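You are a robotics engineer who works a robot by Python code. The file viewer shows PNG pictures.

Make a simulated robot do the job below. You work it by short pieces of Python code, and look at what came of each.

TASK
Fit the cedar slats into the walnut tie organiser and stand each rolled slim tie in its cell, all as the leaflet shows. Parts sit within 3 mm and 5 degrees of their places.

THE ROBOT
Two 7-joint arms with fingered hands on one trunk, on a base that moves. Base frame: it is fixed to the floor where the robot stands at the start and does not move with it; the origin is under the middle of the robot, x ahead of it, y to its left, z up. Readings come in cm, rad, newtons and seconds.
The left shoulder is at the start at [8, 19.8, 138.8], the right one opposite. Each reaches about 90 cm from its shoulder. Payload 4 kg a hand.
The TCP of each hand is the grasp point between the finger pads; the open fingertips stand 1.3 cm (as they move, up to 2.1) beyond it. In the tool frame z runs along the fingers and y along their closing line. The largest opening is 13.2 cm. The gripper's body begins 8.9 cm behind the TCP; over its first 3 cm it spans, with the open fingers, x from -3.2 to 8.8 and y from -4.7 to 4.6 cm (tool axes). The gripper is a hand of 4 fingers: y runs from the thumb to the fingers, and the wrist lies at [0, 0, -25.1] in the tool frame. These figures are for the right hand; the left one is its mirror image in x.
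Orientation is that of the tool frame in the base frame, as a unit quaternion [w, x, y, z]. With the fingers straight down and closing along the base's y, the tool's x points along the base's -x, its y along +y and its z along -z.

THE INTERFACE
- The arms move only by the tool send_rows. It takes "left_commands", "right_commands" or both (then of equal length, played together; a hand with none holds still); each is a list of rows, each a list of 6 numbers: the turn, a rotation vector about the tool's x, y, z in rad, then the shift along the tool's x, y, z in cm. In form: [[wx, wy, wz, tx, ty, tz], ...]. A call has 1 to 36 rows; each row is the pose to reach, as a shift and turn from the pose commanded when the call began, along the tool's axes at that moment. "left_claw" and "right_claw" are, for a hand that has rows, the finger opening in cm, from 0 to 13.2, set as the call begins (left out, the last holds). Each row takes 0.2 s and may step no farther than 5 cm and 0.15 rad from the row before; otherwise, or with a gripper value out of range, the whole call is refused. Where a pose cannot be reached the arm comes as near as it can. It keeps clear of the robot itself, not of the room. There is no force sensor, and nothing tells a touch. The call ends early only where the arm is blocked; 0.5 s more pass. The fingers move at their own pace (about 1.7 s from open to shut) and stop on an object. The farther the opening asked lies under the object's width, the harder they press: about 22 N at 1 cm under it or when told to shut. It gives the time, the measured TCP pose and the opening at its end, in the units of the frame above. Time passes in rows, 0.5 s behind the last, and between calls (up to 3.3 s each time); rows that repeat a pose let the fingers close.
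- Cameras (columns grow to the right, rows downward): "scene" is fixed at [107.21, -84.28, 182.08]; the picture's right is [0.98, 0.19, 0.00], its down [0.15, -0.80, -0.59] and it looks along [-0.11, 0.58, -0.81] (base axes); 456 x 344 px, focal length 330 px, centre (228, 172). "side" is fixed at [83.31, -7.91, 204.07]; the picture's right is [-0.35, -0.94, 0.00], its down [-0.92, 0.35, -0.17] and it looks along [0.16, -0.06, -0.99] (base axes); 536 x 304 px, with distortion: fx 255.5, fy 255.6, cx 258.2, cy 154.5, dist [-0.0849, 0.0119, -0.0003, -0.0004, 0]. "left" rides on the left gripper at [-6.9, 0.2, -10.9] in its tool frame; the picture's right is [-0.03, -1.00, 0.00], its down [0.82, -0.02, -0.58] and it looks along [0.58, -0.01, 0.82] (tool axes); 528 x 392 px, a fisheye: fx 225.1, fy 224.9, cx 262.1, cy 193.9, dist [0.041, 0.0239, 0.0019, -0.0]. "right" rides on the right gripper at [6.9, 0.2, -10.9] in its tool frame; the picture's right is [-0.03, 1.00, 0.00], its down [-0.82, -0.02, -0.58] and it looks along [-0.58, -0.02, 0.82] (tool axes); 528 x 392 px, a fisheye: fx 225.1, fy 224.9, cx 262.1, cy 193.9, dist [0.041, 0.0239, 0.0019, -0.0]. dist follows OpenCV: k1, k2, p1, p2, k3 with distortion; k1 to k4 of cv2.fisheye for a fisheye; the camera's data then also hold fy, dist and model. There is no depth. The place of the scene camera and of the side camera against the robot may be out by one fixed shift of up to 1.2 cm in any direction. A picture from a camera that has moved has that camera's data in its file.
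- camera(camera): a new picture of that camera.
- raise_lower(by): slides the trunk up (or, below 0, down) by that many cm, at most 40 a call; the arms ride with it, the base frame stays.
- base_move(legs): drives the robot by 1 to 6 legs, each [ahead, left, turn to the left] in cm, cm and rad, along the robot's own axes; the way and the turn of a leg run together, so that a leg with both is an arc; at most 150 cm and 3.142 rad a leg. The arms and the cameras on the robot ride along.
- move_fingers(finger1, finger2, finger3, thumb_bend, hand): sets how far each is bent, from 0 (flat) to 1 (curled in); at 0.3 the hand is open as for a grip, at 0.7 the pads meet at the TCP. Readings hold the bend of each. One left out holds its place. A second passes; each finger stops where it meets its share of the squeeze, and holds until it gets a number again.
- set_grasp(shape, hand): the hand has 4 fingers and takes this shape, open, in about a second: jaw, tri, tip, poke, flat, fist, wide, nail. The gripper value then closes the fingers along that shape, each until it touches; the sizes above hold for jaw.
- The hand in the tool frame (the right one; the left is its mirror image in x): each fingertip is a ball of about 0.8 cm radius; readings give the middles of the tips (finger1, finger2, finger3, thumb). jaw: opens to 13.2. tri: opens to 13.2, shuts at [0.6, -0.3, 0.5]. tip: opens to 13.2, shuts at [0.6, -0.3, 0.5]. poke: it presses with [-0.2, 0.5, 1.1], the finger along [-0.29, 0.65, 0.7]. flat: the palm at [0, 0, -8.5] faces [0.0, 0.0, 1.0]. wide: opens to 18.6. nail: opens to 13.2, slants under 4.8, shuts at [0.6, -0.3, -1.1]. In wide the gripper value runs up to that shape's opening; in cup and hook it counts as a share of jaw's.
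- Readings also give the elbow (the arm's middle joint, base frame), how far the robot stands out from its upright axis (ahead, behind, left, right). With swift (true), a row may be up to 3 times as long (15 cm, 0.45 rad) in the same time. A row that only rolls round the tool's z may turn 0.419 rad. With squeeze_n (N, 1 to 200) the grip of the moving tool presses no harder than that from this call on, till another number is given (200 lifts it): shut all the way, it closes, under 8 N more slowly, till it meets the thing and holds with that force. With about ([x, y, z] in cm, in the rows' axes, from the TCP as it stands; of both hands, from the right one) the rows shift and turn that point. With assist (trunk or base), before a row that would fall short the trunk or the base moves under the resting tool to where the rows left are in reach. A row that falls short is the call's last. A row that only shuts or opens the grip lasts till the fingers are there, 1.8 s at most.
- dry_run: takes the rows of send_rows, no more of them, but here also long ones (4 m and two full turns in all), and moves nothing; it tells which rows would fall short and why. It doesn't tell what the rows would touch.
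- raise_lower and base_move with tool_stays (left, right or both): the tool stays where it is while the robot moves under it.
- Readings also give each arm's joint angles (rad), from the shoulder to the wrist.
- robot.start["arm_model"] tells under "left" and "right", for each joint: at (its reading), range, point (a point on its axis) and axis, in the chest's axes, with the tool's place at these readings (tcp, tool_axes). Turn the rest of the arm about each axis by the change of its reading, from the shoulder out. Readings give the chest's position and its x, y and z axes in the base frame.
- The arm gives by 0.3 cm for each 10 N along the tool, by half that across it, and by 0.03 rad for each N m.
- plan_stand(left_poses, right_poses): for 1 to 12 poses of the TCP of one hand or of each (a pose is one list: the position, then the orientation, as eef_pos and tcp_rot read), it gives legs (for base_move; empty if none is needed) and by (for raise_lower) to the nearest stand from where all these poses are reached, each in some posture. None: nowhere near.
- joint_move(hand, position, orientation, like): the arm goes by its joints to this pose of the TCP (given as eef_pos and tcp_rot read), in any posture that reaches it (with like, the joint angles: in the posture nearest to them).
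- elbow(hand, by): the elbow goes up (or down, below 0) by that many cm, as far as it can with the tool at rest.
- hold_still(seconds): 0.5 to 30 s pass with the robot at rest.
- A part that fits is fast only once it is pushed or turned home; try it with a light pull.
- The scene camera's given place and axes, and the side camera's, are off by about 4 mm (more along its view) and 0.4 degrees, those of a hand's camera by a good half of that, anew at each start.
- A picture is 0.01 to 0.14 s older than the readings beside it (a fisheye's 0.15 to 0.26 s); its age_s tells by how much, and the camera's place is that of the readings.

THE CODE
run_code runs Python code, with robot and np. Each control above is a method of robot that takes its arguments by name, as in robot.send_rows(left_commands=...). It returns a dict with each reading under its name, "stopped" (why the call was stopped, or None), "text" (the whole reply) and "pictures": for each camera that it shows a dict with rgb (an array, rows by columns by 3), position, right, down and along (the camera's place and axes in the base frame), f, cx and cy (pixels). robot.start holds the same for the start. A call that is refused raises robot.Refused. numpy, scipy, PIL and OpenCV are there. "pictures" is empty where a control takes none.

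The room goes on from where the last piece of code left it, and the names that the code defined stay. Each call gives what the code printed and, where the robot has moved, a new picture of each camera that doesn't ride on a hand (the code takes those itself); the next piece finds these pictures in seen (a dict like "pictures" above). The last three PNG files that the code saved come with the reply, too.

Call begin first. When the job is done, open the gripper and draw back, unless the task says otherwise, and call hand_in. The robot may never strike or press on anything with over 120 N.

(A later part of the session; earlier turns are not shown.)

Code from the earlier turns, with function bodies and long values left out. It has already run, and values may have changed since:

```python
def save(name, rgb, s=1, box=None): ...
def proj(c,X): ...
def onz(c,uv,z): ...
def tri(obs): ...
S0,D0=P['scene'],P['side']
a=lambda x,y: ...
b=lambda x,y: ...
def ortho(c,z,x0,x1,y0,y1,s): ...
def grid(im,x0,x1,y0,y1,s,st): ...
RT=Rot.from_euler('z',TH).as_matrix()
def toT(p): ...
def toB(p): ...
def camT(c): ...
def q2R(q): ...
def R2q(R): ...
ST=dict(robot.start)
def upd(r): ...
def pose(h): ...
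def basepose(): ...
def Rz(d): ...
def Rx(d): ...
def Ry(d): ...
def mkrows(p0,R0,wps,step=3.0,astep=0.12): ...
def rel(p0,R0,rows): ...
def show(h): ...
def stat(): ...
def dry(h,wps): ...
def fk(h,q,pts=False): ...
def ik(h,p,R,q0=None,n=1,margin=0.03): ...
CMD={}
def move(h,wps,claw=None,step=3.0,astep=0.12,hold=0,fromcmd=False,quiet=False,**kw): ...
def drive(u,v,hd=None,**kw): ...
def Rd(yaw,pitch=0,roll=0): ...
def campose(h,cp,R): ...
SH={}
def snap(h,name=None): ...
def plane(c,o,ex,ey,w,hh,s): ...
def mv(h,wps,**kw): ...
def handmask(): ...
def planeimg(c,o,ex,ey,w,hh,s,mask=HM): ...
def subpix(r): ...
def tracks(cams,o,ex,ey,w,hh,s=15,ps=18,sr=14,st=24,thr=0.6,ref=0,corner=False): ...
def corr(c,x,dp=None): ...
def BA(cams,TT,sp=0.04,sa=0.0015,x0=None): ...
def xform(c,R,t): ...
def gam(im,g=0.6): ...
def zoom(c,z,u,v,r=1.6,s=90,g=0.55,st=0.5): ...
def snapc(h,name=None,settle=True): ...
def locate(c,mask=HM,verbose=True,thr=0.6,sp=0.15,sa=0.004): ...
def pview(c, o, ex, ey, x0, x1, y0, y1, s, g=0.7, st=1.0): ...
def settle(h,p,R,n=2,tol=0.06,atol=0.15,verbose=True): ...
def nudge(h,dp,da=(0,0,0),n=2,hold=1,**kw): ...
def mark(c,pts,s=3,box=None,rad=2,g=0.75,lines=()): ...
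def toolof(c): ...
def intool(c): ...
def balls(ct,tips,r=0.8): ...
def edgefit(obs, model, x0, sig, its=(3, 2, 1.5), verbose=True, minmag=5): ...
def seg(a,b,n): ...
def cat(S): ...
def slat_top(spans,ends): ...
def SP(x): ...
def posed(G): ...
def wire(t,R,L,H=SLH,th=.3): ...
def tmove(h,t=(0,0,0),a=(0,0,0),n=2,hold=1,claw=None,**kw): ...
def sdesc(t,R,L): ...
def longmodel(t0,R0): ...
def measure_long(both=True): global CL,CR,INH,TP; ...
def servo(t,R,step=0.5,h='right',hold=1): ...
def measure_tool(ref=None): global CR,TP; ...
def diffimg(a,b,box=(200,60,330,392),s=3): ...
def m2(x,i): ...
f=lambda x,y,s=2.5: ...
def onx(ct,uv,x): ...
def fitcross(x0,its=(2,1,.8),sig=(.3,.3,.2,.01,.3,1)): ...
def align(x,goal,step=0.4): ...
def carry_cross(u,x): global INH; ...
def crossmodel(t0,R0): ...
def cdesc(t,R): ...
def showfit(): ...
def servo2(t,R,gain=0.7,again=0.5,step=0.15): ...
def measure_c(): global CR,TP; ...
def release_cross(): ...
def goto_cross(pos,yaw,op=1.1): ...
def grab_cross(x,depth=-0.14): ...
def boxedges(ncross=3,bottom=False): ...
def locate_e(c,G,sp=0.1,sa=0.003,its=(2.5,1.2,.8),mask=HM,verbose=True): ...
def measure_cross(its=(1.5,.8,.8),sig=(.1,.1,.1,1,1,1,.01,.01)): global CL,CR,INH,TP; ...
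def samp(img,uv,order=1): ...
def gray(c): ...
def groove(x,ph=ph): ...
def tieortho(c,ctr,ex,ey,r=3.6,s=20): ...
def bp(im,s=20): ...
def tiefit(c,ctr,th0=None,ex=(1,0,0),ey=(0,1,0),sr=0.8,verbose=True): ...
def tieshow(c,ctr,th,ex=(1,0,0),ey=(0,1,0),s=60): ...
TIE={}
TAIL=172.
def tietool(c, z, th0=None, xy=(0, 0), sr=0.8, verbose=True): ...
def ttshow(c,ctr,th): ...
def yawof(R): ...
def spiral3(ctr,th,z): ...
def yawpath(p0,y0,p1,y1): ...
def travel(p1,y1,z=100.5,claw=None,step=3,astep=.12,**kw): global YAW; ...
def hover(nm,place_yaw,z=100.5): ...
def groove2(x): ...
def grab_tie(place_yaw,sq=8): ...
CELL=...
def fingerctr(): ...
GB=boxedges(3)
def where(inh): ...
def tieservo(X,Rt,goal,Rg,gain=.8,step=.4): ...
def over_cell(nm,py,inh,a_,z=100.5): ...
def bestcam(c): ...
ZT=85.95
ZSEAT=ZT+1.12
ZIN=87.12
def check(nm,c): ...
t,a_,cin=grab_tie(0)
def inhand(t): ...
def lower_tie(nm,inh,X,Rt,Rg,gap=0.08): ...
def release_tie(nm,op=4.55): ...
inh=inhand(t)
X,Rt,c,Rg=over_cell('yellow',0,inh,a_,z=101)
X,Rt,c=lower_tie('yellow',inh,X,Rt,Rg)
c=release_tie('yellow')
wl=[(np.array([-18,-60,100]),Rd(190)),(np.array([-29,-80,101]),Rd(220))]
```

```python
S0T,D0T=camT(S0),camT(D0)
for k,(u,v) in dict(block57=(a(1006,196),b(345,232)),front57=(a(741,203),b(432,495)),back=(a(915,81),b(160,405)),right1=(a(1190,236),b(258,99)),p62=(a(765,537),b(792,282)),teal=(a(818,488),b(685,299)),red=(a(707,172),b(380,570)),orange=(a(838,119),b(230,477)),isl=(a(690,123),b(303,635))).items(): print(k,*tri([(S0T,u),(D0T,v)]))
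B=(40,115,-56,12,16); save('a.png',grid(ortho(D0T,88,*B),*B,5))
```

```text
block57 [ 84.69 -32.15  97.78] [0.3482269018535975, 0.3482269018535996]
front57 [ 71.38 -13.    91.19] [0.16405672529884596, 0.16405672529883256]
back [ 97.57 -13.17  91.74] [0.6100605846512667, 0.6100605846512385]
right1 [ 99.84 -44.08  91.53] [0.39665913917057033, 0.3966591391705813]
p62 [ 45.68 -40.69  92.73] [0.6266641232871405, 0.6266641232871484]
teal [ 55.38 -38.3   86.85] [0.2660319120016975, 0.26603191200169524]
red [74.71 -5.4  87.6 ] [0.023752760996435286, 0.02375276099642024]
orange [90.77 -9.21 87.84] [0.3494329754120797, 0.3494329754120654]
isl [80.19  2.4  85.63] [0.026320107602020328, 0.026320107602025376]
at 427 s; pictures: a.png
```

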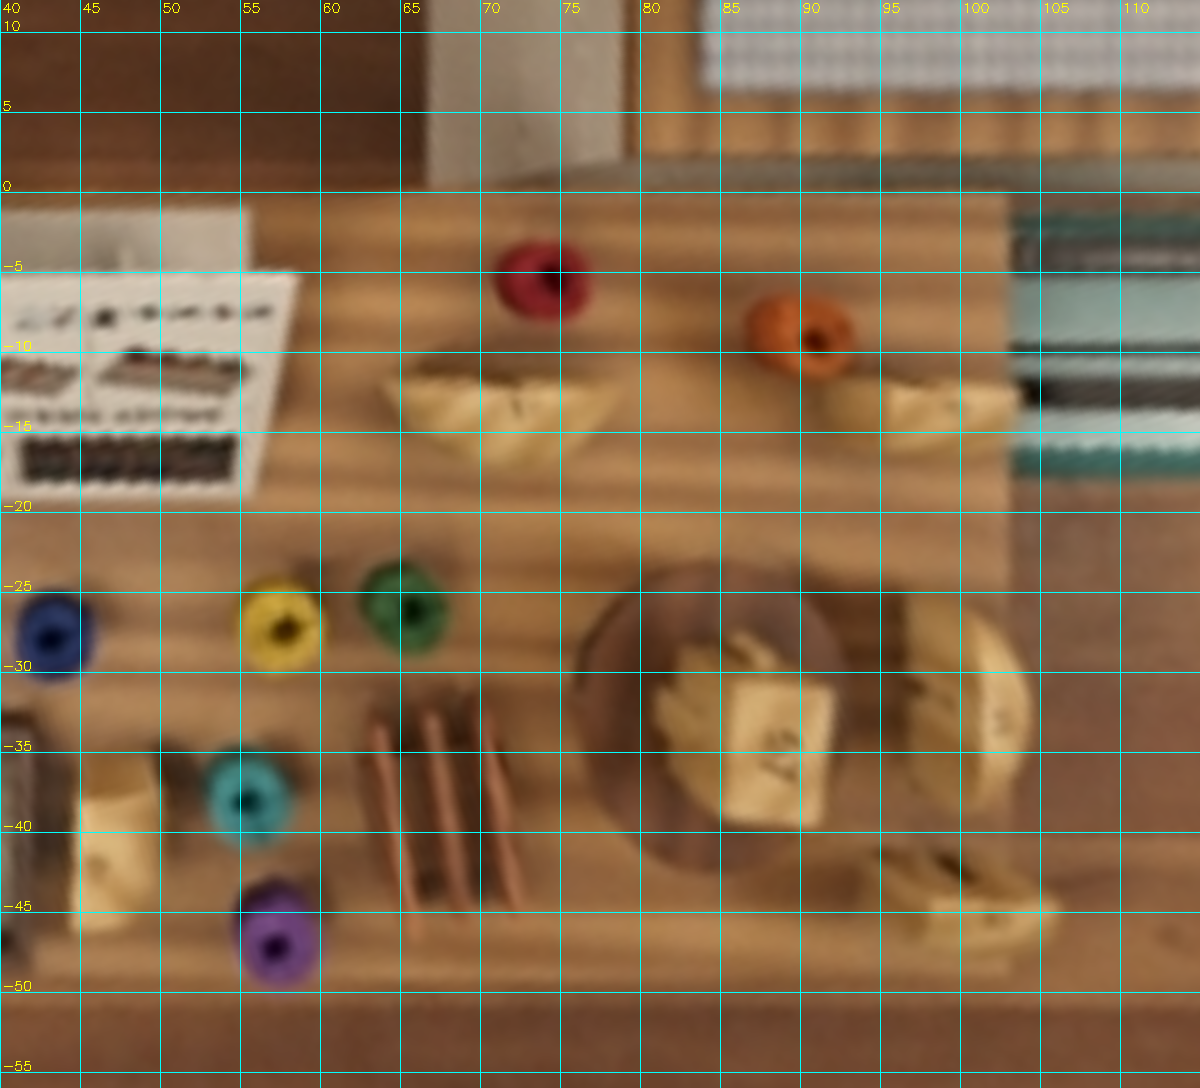

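```python
drive(56,-71,90); stat()
mv('right',(np.array([76,-18,103]),Rd(90)))
upd(robot.raise_lower(by=-7,tool_stays='right')); stat()
dry('right',[(np.array([76,-10,100]),Rd(90)),(np.array([75,-6,86]),Rd(90)),(np.array([76,-10,100]),Rd(90)),(np.array([91,-9.8,100]),Rd(90)),(np.array([91,-9.8,86]),Rd(90))])
```

```text
base [ 55.91 -71.54] 89.91 t 429.2
left p [ -5.62 -65.14 100.56] ypr [-139.87   -0.08   -0.08] open 3.01 q [ 1.63 -0.15  0.96  1.14  2.13  2.54 -1.95] t 429.2
right p [ 73.42 -24.8  103.02] ypr [90.14  0.18 -0.18] open 4.58 q [-0.07 -0.47  1.43  0.94  2.19  2.45  0.68] t 429.2
base [ 55.91 -71.54] 89.91 out [52.6, 27.5, 69.2, 27.5] chest z 143.22
right at [ 75.9  -18.18 103.24] err [-0.1  -0.18  0.24] aerr [-0.51 -0.29  0.14] open 4.58
left p [ -5.71 -65.35  93.59] ypr [-139.87    0.08    0.08] open 3.01 q [ 1.63 -0.12  0.86  1.2   2.14  2.53 -1.94] t 432.4
right p [ 75.96 -18.21 102.97] ypr [90.   -0.04 -0.11] open 4.58 q [ 0.   -0.11  1.41  0.67  2.1   2.57  0.52] t 432.4
base [ 55.89 -71.55] 89.91 out [59.0, 27.5, 69.4, 27.5] chest z 137.6
every row is in reach
right fingertips at the last pose, as now bent (base frame): [[116.9, 21.8, 85.7], [114.0, 23.9, 85.7], [117.7, 28.7, 85.7], [120.6, 26.4, 85.7]]
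at 432 s; pictures: scene, side
```

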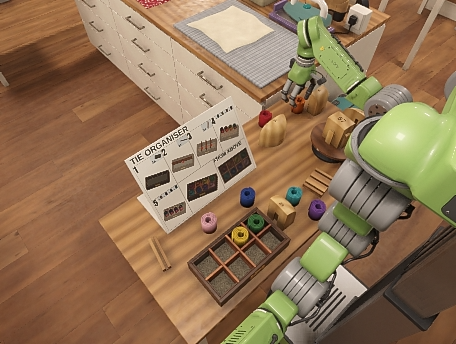

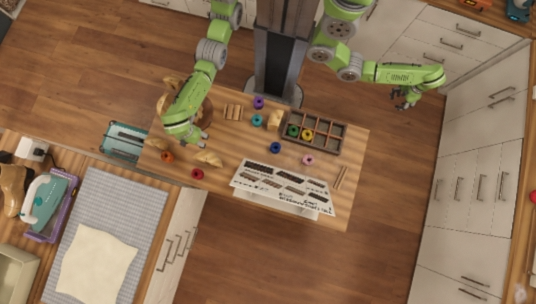

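```python
mv('right',(np.array([77,-5,99]),Rd(90)),claw=9); cr=snapc('right','red0')
mv('right',(np.array([89,-7,99]),Rd(90))); co_=snapc('right','or0')
ims=[]
for nm,c,p0 in(('red',cr,(75,-6)),('orange',co_,(91,-9.8))):
    ctr,th,sc=tiefit(c,np.r_[p0,ZT],sr=1.5); TIE[nm]=(ctr,th); ims.append(tieshow(c,ctr,th))
save('a.png',np.hstack(ims)); save('b.png',mark(co_,[],2.5)); B=(80,106,-22,2,40); save('c.png',grid(gam(ortho(co_,90,*B),.8),*B,2)); show('right')
```

```text
right at [76.9  -5.   99.23] err [-0.1   0.    0.23] aerr [ 0.04 -0.11 -0.  ] open 8.85
right at [89.16 -6.7  99.02] err [0.16 0.3  0.02] aerr [0.   0.   0.14] open 8.86
  tie [75.07 -5.46 85.95] ncc 0.86 th 336 tail 338.0 (20) inner 336.5 (24)
  tie [91.78 -8.99 85.95] ncc 0.90 th 168 tail 169.5 (28) inner 163.5 (34)
right p [89.24 -6.72 98.95] ypr [90.14  0.    0.  ] open 8.86 q [0.23 0.65 0.63 0.46 2.39 2.16 0.58] t 437.3
at 437 s; pictures: scene, side, a.png, b.png, c.png
```

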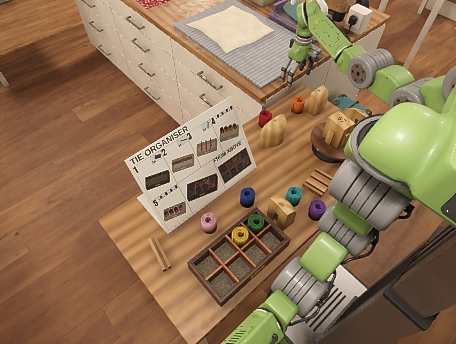

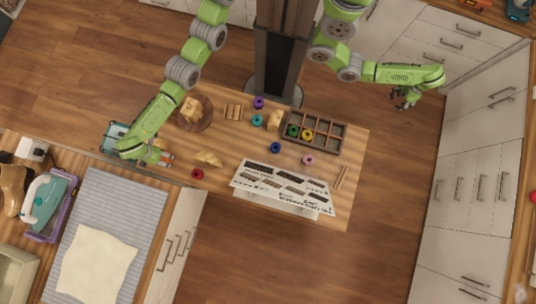

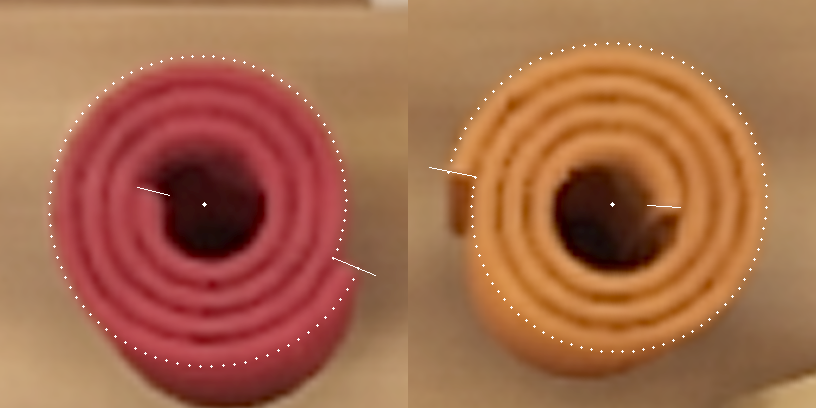

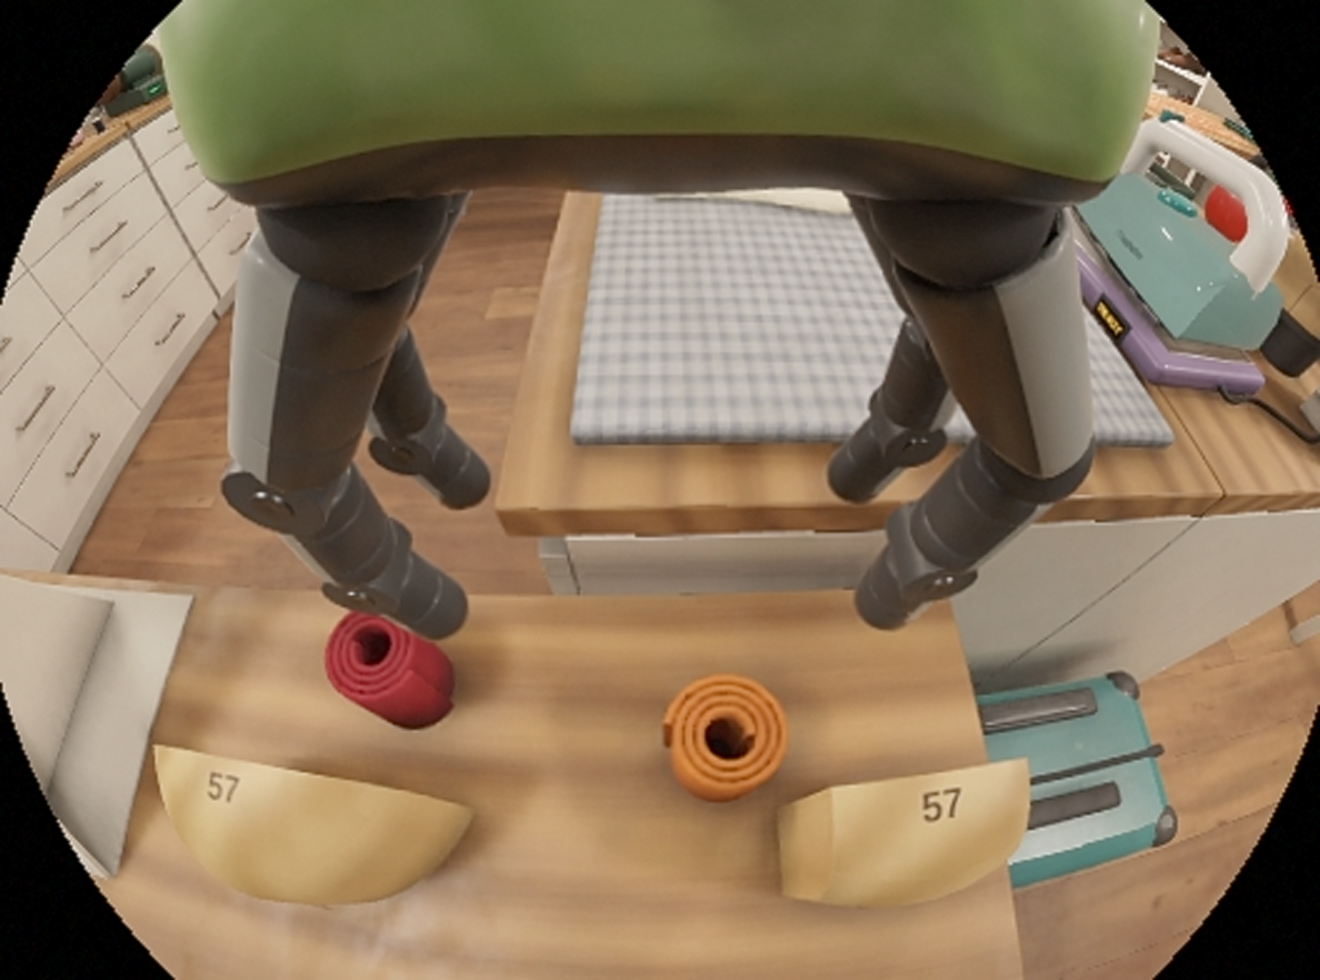

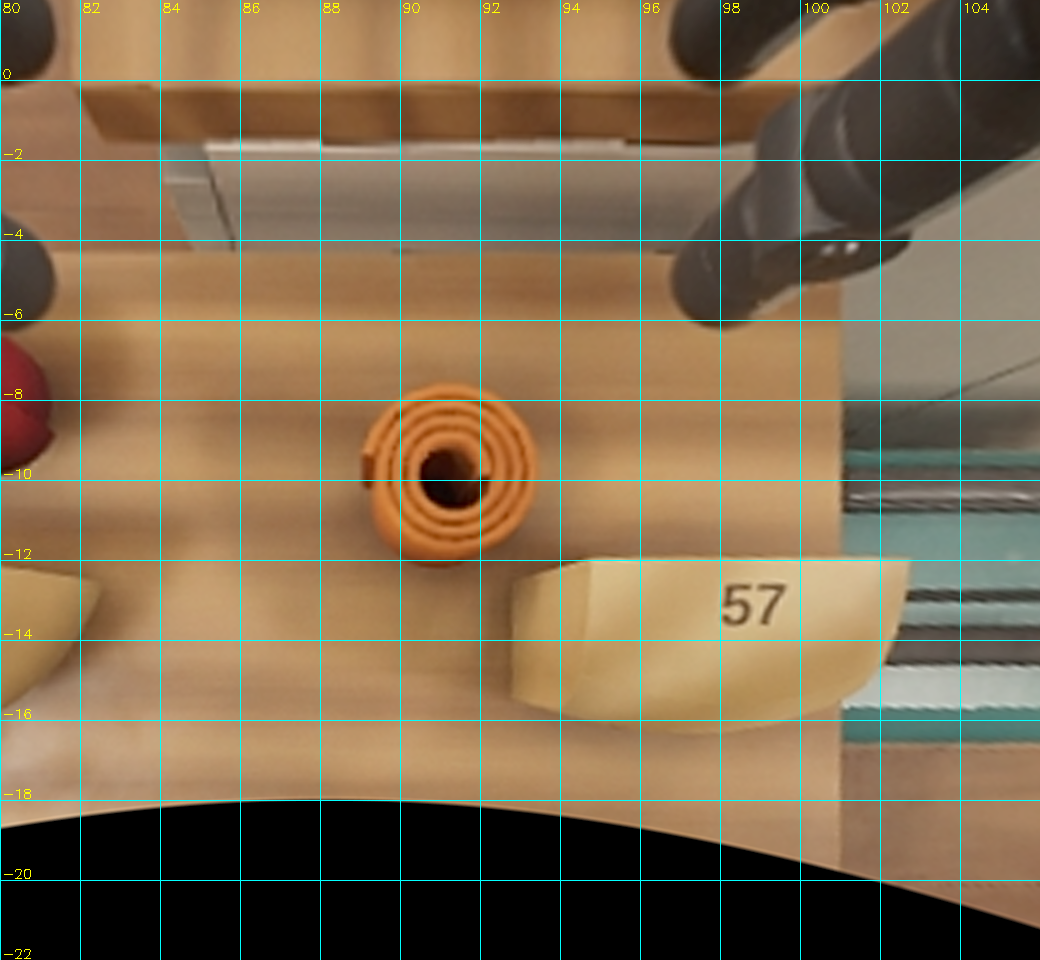

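```python
YAW=90.; CMD['right']=(toolof(co_)[0],Rd(90))
def hover(nm,place_yaw,z=100.5,yw=None):
    ctr,th=TIE[nm]
    if yw is None:
        yw=place_yaw+th-TAIL
        while yw>265: yw-=360
        while yw<-75: yw+=360
    print('pick yaw',yw); travel(np.r_[ctr[:2],z],yw,z=z,claw=5.2); mv('right',(np.r_[ctr[:2],89.5],Rd(yw)),fromcmd=True,step=1.5)
    c=snapc('right'); pt,Rt=toolof(c); t,a_,sc=tietool(c,pt[2]-ZT,TAIL-place_yaw); print('open',ST['right_opening'],'world',pt+Rt@t,a_+yawof(Rt))
    return c,t,a_
dry('right',[(np.array([80,-6,99]),Rd(150)),(np.array([75,-5.5,99]),Rd(200)),(np.array([75,-5.5,99]),Rd(255)),(np.array([75,-5.5,86]),Rd(255))])
```

```text
every row is in reach
right fingertips at the last pose, as now bent (base frame): [[107.4, 19.6, 85.5], [109.5, 16.7, 85.5], [101.1, 10.3, 85.5], [98.9, 13.2, 85.6]]
at 437 s; pictures: scene, side
```

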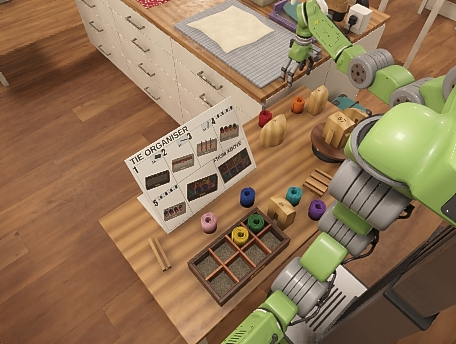

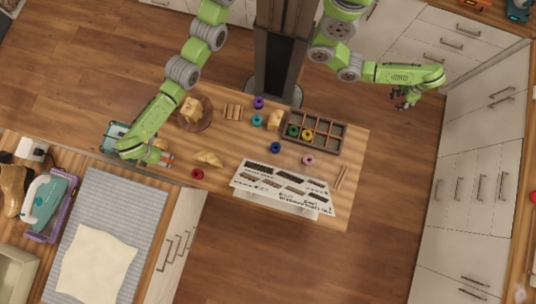

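```python
c,t,a_=hover('red',90,z=99); show('right')
save('a.png',mark(c,[],2.5))
```

```text
pick yaw 256.0
right at [75.12 -5.65 99.16] err [ 0.05 -0.19  0.16] aerr [-0.14  0.09 -0.25] open 5.13
right at [75.04 -5.75 89.49] err [-0.03 -0.29 -0.01] aerr [-0.34 -0.07  0.  ] open 5.13
  tie [0.47 0.15 3.59] ncc 0.84 th 76.0 tail 91.0 (14) inner 79.5 (27)
open 5.13 world [75.06 -5.47 85.95] -13.13123370387872
right p [75.01 -5.82 89.52] ypr [-104.     -0.21    0.1 ] open 5.13 q [-0.01  0.65  0.54  0.34  2.56  1.85 -1.9 ] t 447.3
at 447 s; pictures: scene, side, a.png
```

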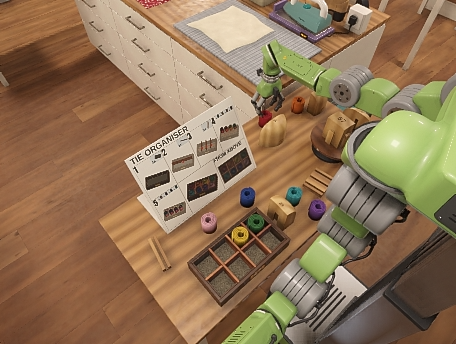

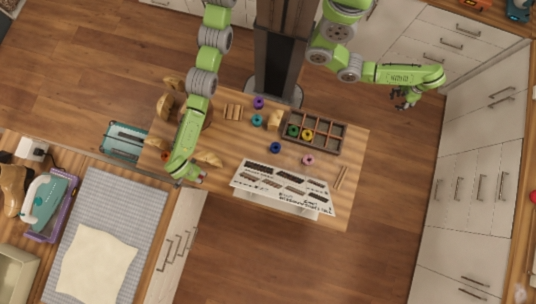

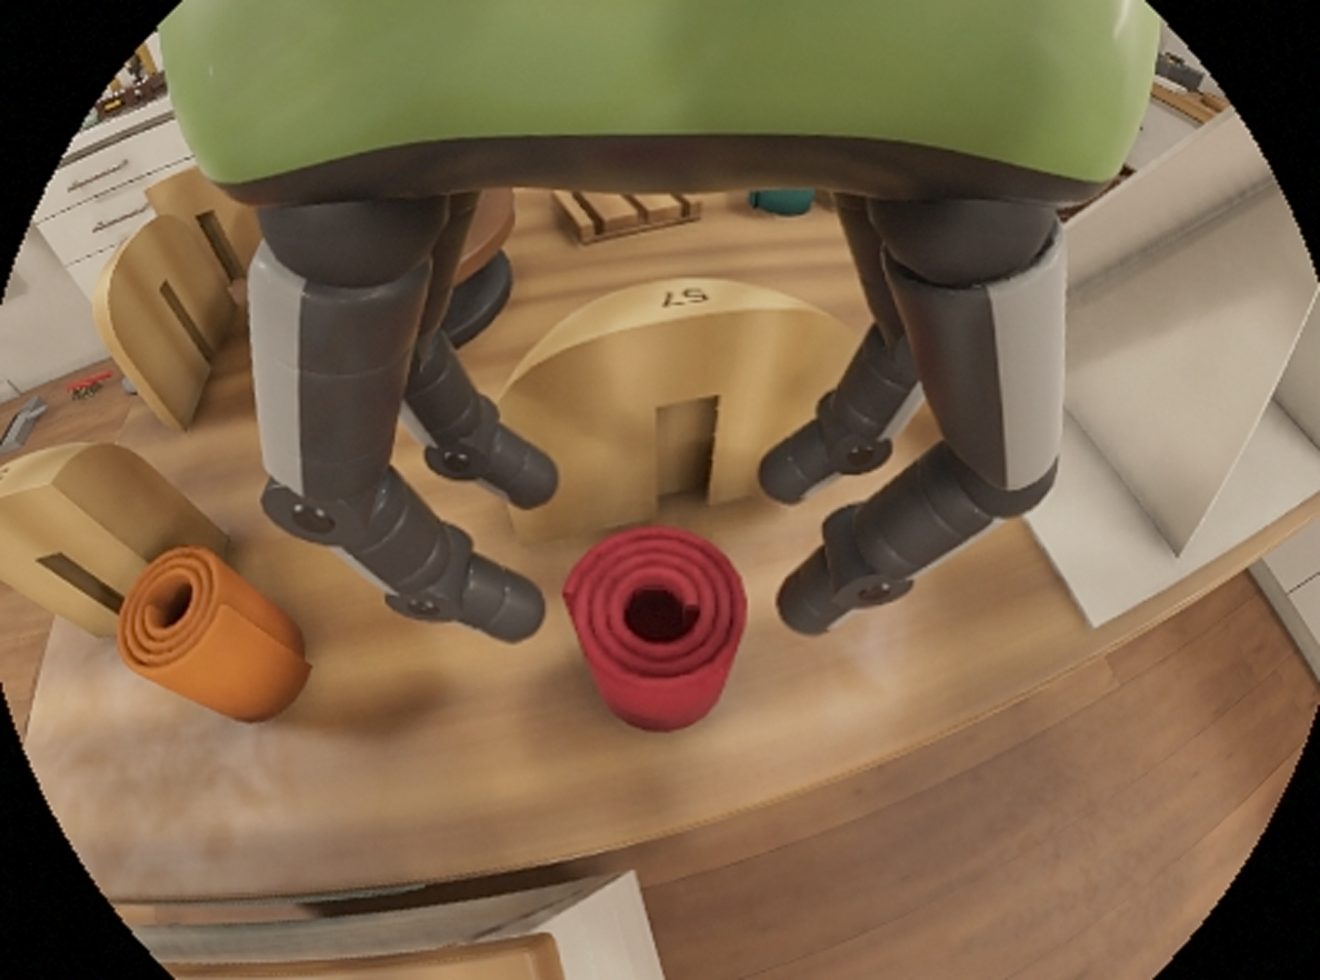

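```python
t,a_,cin=grab_tie(90); print(fingerctr()); show('right')
```

```text
tie [0.48 0.14 3.58] ncc 0.84 th 76.0 tail 91.0 (13) inner 79.5 (27)
  tie [-0.02  0.04  1.74] ncc 0.81 th 82.0 tail 81.5 (19) inner 79.5 (28)
z 86.21315090030346 86.18999999999998
  tie [-0.04  0.01  0.25] ncc 0.87 th 82.0 tail 81.5 (23) inner 81.5 (24)
3.75 [[1.8, 2.68, 0.44], [-1.79, 2.72, 0.55], [-1.9, -2.73, 0.46], [1.89, -2.67, 0.52]]
  tie [-0.05  0.03  0.25] ncc 0.86 th 76.0 tail 81.5 (29) inner 81.5 (25)
3.75 [[1.8, 2.68, 0.44], [-1.79, 2.72, 0.55], [-1.9, -2.73, 0.46], [1.89, -2.67, 0.52]]
  tie [-0.05  0.03  0.25] ncc 0.86 th 82.0 tail 81.5 (31) inner 81.5 (27)
[-0.04 -0.03  3.27]
right p [75.24 -5.35 87.17] ypr [-104.15    0.      0.  ] open 3.75 q [-0.01  0.73  0.4   0.33  2.6   1.75 -1.86] t 457.2
at 457 s; pictures: scene, side, a.png, b.png
```

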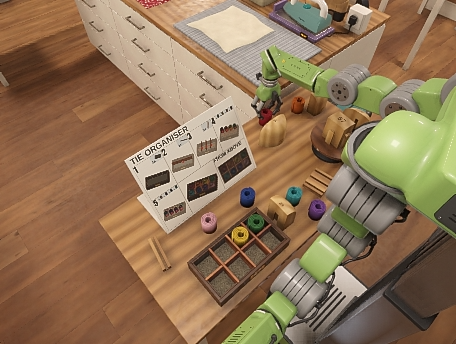

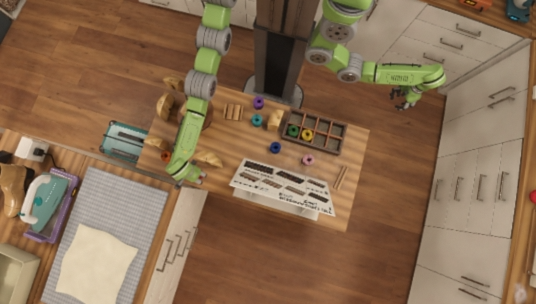

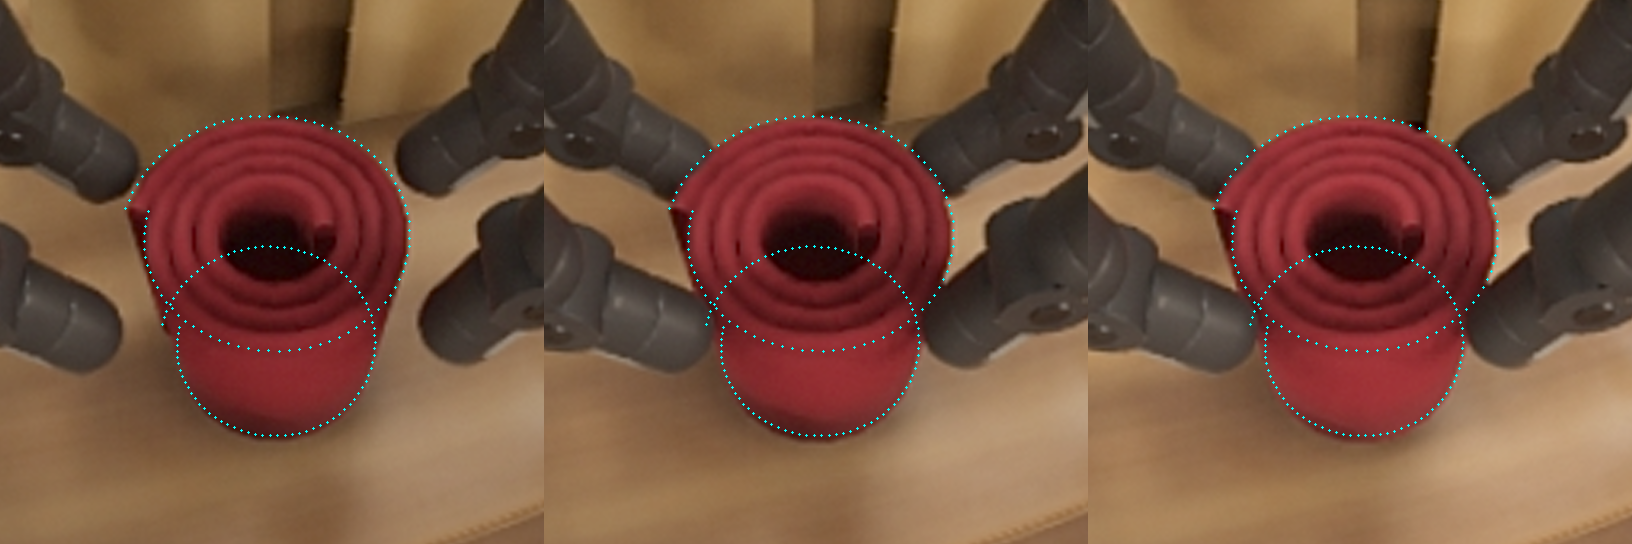

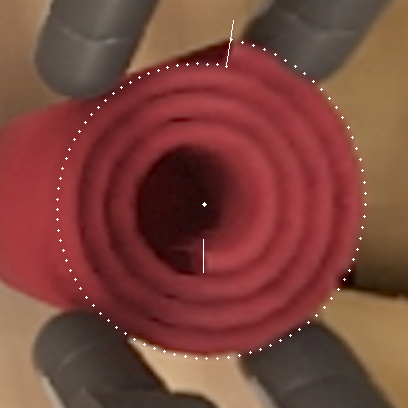

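```python
p=CMD['right'][0]
mv('right',[(np.r_[p[:2],101.5],Rd(YAW))],fromcmd=True,step=1.5)
travel(np.array([69,-22,101.5]),90,z=101.5,step=2,astep=.09)
c=snapc('right'); tietool(c,t[2],82)
drive(31,-85,90); show('right'); c=snapc('right'); tietool(c,t[2],82); CMD['right']=(.5*(toolof(c)[0]+pose('right')[0]),pose('right')[1]); YAW=yawof(pose('right')[1])
inh=np.array([t[0]+.02,t[1]+.02,t[2]])
X,Rt,c,Rg=over_cell('red',90,inh,a_,z=101.3); t2=tietool(c,inh[2],82)
save('a.png',mark(c,GB[0],2.5,rad=1))
```

```text
right at [ 75.54  -5.36 101.6 ] err [ 0.18 -0.31  0.1 ] aerr [ 0.11  0.02 -0.15] open 3.76
right at [ 68.95 -22.35 101.54] err [-0.05 -0.35  0.04] aerr [-0.04  0.11 -0.  ] open 3.77
  tie [-0.11  0.05  0.25] ncc 0.82 th 82 tail 82.5 (26) inner 77.5 (32)
base [ 30.74 -84.76] 89.85 t 470.1
right p [ 43.81 -35.68 101.53] ypr [89.78  0.11 -0.04] open 3.76 q [-0.16 -0.25  1.34  0.94  1.96  2.74  0.55] t 470.1
  tie [-0.12  0.05  0.25] ncc 0.86 th 82 tail 83.5 (29) inner 77.5 (29)
right at [ 17.15 -38.83  92.28] err [-0.   -0.05  0.08] aerr [ 0.1   0.4  -0.25] open 3.81
raw [ 17.13 -38.81  91.96]   felt [ 17.09 -38.89  92.1 ]   edge [ 17.11 -38.9   91.92]   tcp [ 17.09 -38.82  92.03]
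raw [ 17.11 -38.88  92.02]   felt [ 17.12 -38.83  92.04]   edge [ 17.13 -38.81  91.86]   tcp [ 16.97 -38.85  91.9 ]
goal [ 17.11 -38.76] now [ 17.11 -38.83  92.  ] yaw 90.7937843245449
  tie [-0.13  0.04  0.25] ncc 0.82 th 76 tail 83.0 (19) inner 76.0 (32)
at 477 s; pictures: scene, side, a.png
```

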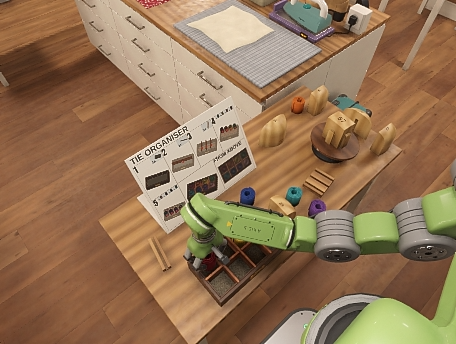

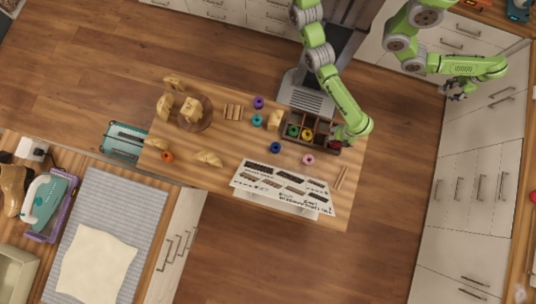

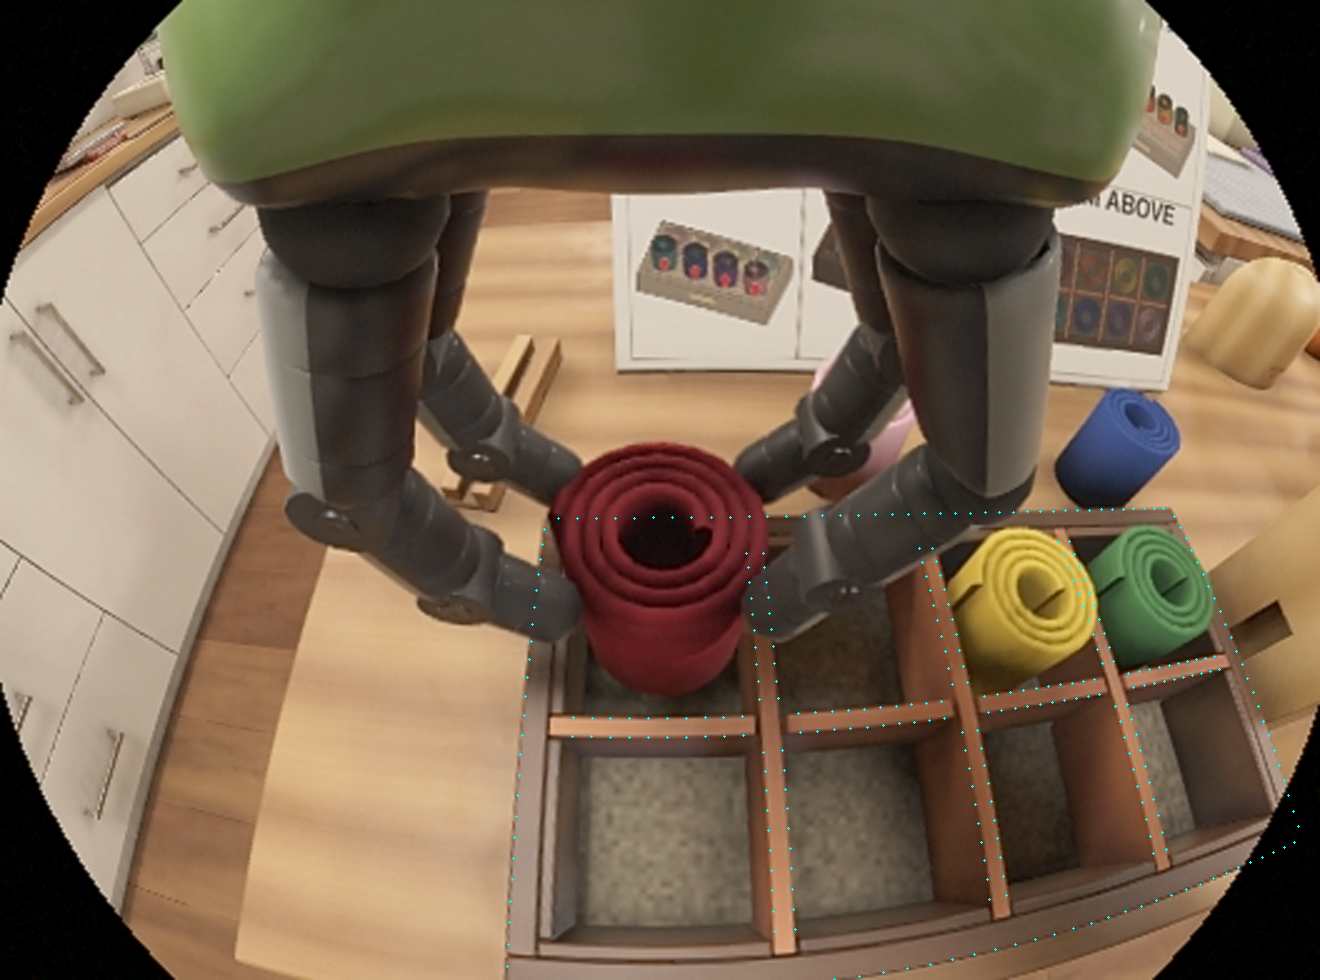

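```python
inh=np.array([-0.05,0.05,0.25])
X,Rt,c=lower_tie('red',inh,X,Rt,Rg); tietool(c,inh[2],82)
assert np.abs(X[:2]-CELL['red']).max()<0.15 and abs(X[2]-ZSEAT)<0.2
c=release_tie('red'); save('a.png',check('red',c)); save('b.png',mark(c,[],2))
```

```text
raw [ 17.06 -38.58  89.38]   felt [ 17.1  -38.64  89.53]   edge [ 17.15 -38.63  89.38]   tcp [ 17.03 -38.5   89.53]
raw [ 16.99 -38.78  87.62]   felt [ 17.08 -38.79  87.61]   edge [ 17.13 -38.79  87.54]   tcp [ 17.11 -38.67  87.64]
raw [ 17.11 -38.8   87.39]   felt [ 17.1  -38.79  87.43]   edge [ 17.17 -38.8   87.37]   tcp [ 17.04 -38.6   87.45]
raw [ 17.11 -38.78  87.17]   felt [ 17.13 -38.8   87.14]   edge [ 17.2  -38.81  87.08]   tcp [ 17.17 -38.68  87.11]
left to go [-0.05  0.03 -0.07] yaw 90.52432833784005 [[1.8, 2.68, 0.44], [-1.79, 2.72, 0.55], [-1.9, -2.73, 0.46], [1.89, -2.67, 0.52]]
  tie [-0.11  0.05  0.25] ncc 0.89 th 82 tail 82.5 (16) inner 77.0 (26)
open 4.53
red felt off (mm) [-0.1 -0.2] tail 172.5 ncc 0.92
red edge off (mm) [ 0.9 -0.4] tail 172.0 ncc 0.93
at 492 s; pictures: scene, side, a.png, b.png
```

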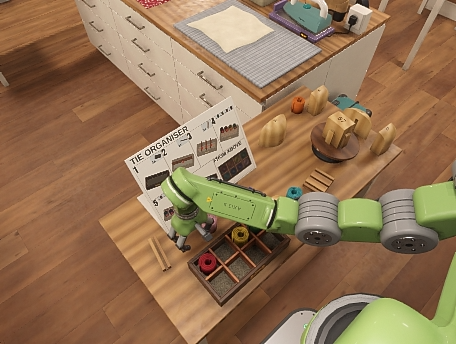

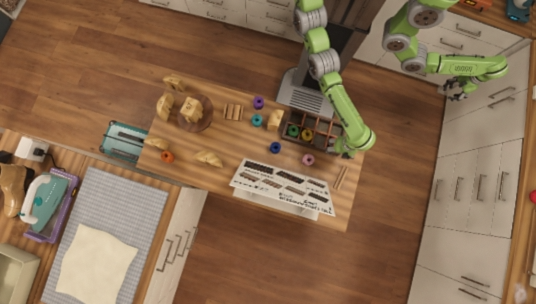

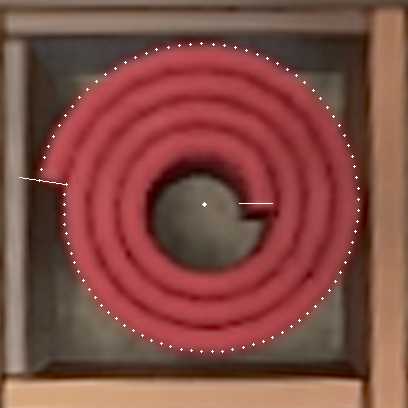

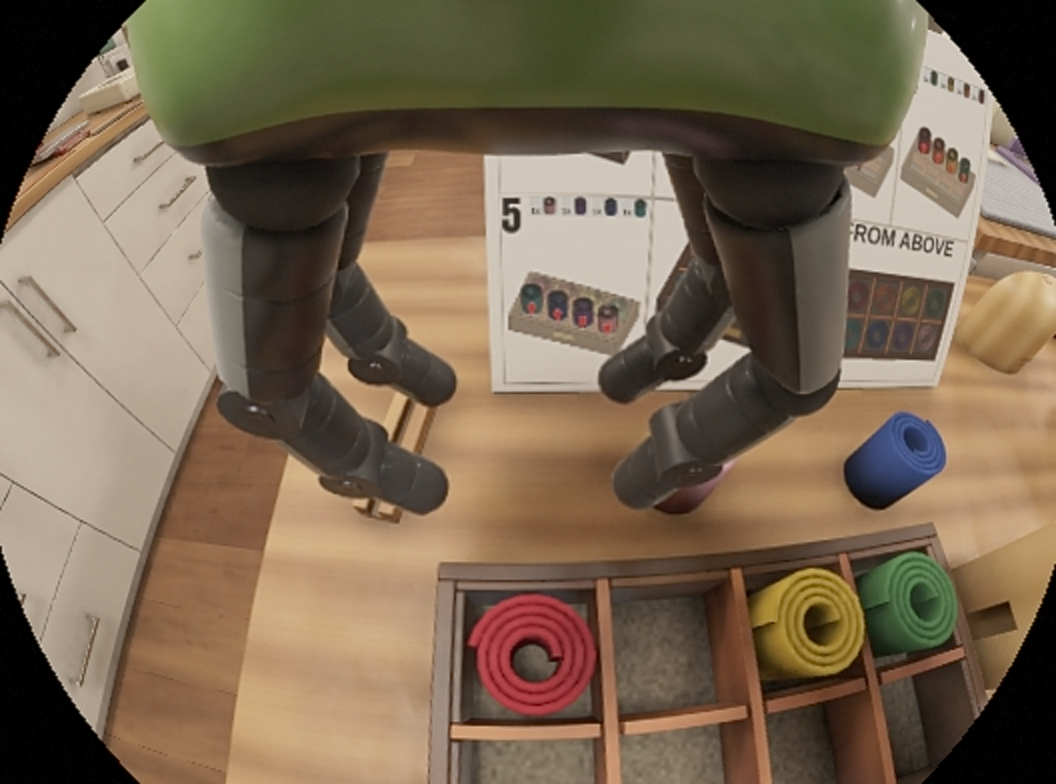

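```python
travel(np.array([42,-36,102]),90,z=102)
drive(59,-71.5,90); show('right'); print(ST['chest position']); CMD['right']=pose('right'); YAW=yawof(pose('right')[1])
mv('right',(np.array([76,-14,102]),Rd(60)),fromcmd=True); YAW=60
dry('right',[(np.array([84,-10,99]),Rd(20)),(np.array([91.8,-9,99]),Rd(-22)),(np.array([91.8,-9,86]),Rd(-22))])
travel(np.array([91.8,-9,96]),-22,z=99,claw=5.2); show('right')
c=snapc('right','or1'); pt,Rt=toolof(c); t,a_,sc=tietool(c,pt[2]-ZT,191); print(pt+Rt@t,a_+yawof(Rt))
print('corner',tri([(co_,f(833,788)),(SH['red0'],proj(SH['red0'],[94.3,-12,91.5])[0])]))
ct=intool(c); foot=np.array([[x_,y_,pt[2]-90.5] for x_ in(-2.8,2.8) for y_ in np.arange(-6.8,6.9,.4)])+[t[0],t[1],0]
save('a.png',mark(ct,foot,2.5))
```

```text
right at [ 42.09 -35.85 102.13] err [0.09 0.15 0.13] aerr [-0.18  0.18 -0.  ] open 4.61
base [ 59.66 -71.5 ] 89.97 t 497.1
right p [ 70.89 -22.28 102.04] ypr [90.25  0.15  0.07] open 4.61 q [-0.2  -0.26  1.36  0.9   2.02  2.67  0.65] t 497.1
[146.43, -37.13, 138.51]
right at [ 75.91 -13.88 102.05] err [-0.09  0.12  0.05] aerr [-0.23 -0.02  0.29] open 4.61
every row is in reach
right fingertips at the last pose, as now bent (base frame): [[114.2, 28.0, 85.5], [117.3, 29.8, 85.5], [120.4, 24.4, 85.5], [117.3, 22.6, 85.5]]
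right at [91.51 -9.08 96.31] err [-0.29 -0.08  0.31] aerr [-0.18  0.14 -0.14] open 5.18
right p [91.51 -9.08 96.31] ypr [-22.14   0.06  -0.22] open 5.18 q [0.22 0.61 0.29 0.93 2.29 2.32 2.45] t 502.6
  tie [-0.31  0.14 10.27] ncc 0.89 th 191 tail 191.5 (14) inner 187.0 (30)
[91.8  -9.03 85.95] 169.54438301038405
corner (array([ 94.48, -12.06,  91.3 ]), [0.055360642695803194, 0.05536064269580446])
at 503 s; pictures: scene, side, a.png
```

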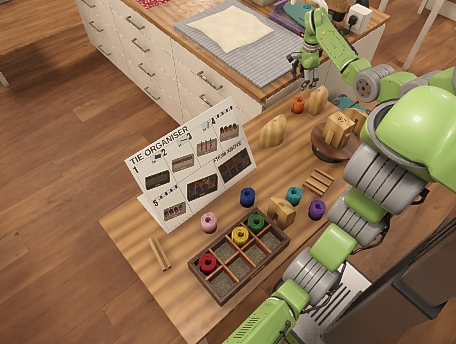

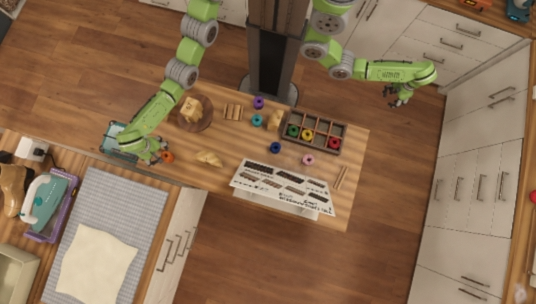

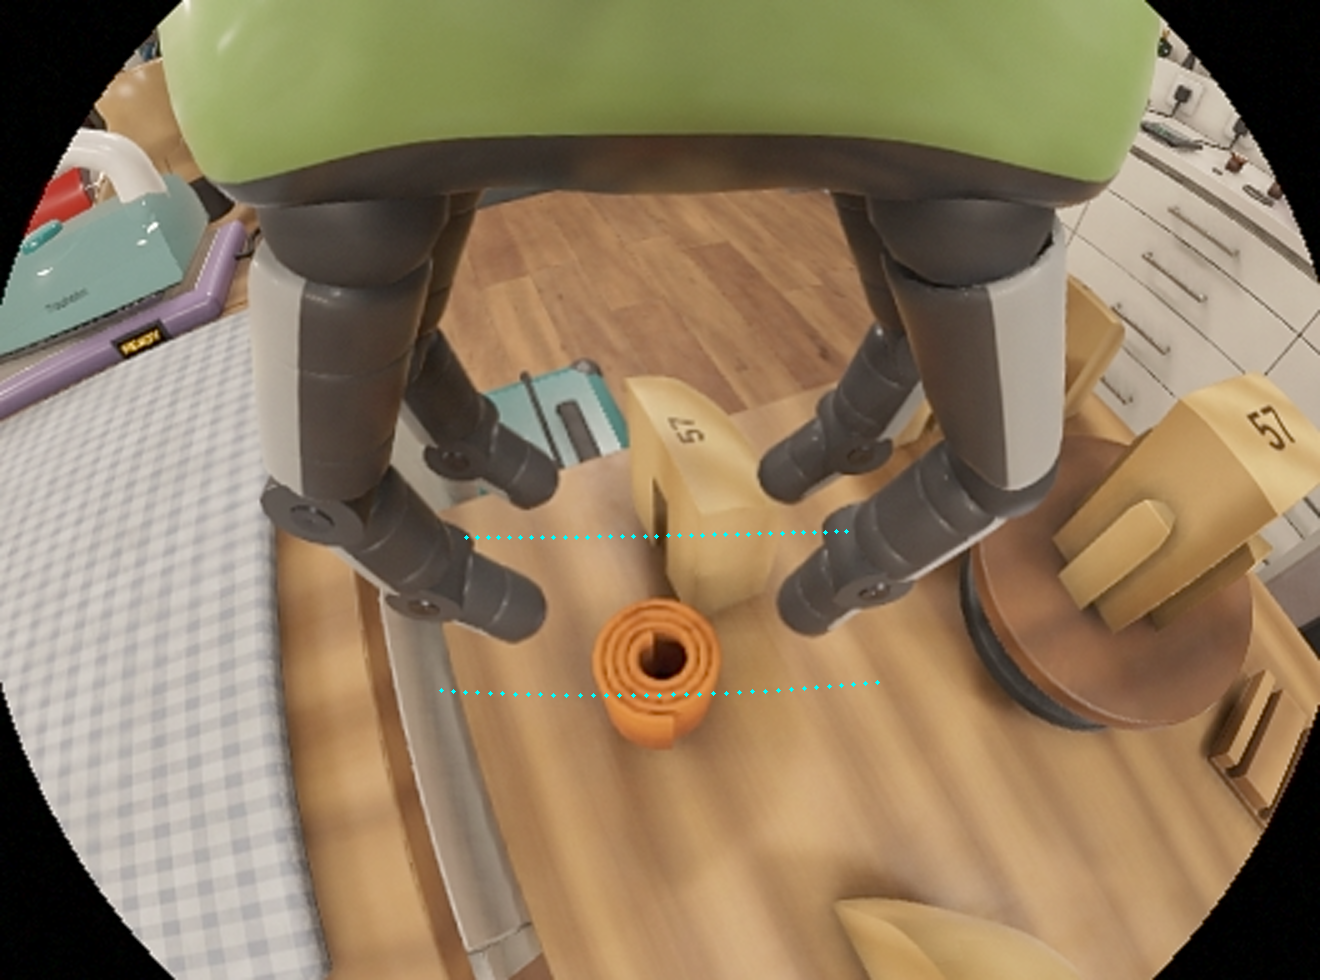

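```python
tmove('right',(t[0],t[1],pt[2]-89.7),n=8); c=snapc('right'); save('c.png',mark(c,[],2))
t,a_,cin=grab_tie(-19.5); print(fingerctr()); show('right')
```

```text
tie [ 0.02 -0.05  3.62] ncc 0.89 th 191.5 tail 191.5 (12) inner 187.5 (27)
  tie [0.04 0.03 1.63] ncc 0.88 th 191.5 tail 191.0 (11) inner 187.0 (21)
z 86.15279842948979 86.26999999999998
  tie [-0.03  0.01  0.26] ncc 0.88 th 191.5 tail 191.0 (14) inner 188.0 (25)
3.68 [[1.81, 2.59, 0.47], [-1.78, 2.75, 0.48], [-1.76, -2.6, 0.48], [1.87, -2.58, 0.48]]
  tie [-0.05  0.12  0.26] ncc 0.85 th 191.5 tail 190.5 (14) inner 189.0 (33)
3.68 [[1.81, 2.59, 0.47], [-1.78, 2.75, 0.48], [-1.76, -2.6, 0.48], [1.87, -2.58, 0.48]]
  tie [-0.05  0.11  0.26] ncc 0.85 th 191.5 tail 190.5 (12) inner 189.5 (29)
[-0.03  0.03  3.19]
right p [91.7  -8.9  87.26] ypr [-22.14   0.14  -0.08] open 3.68 q [0.23 0.7  0.07 0.81 2.53 1.91 2.68] t 514.7
at 515 s; pictures: scene, side, c.png, a.png, b.png
```

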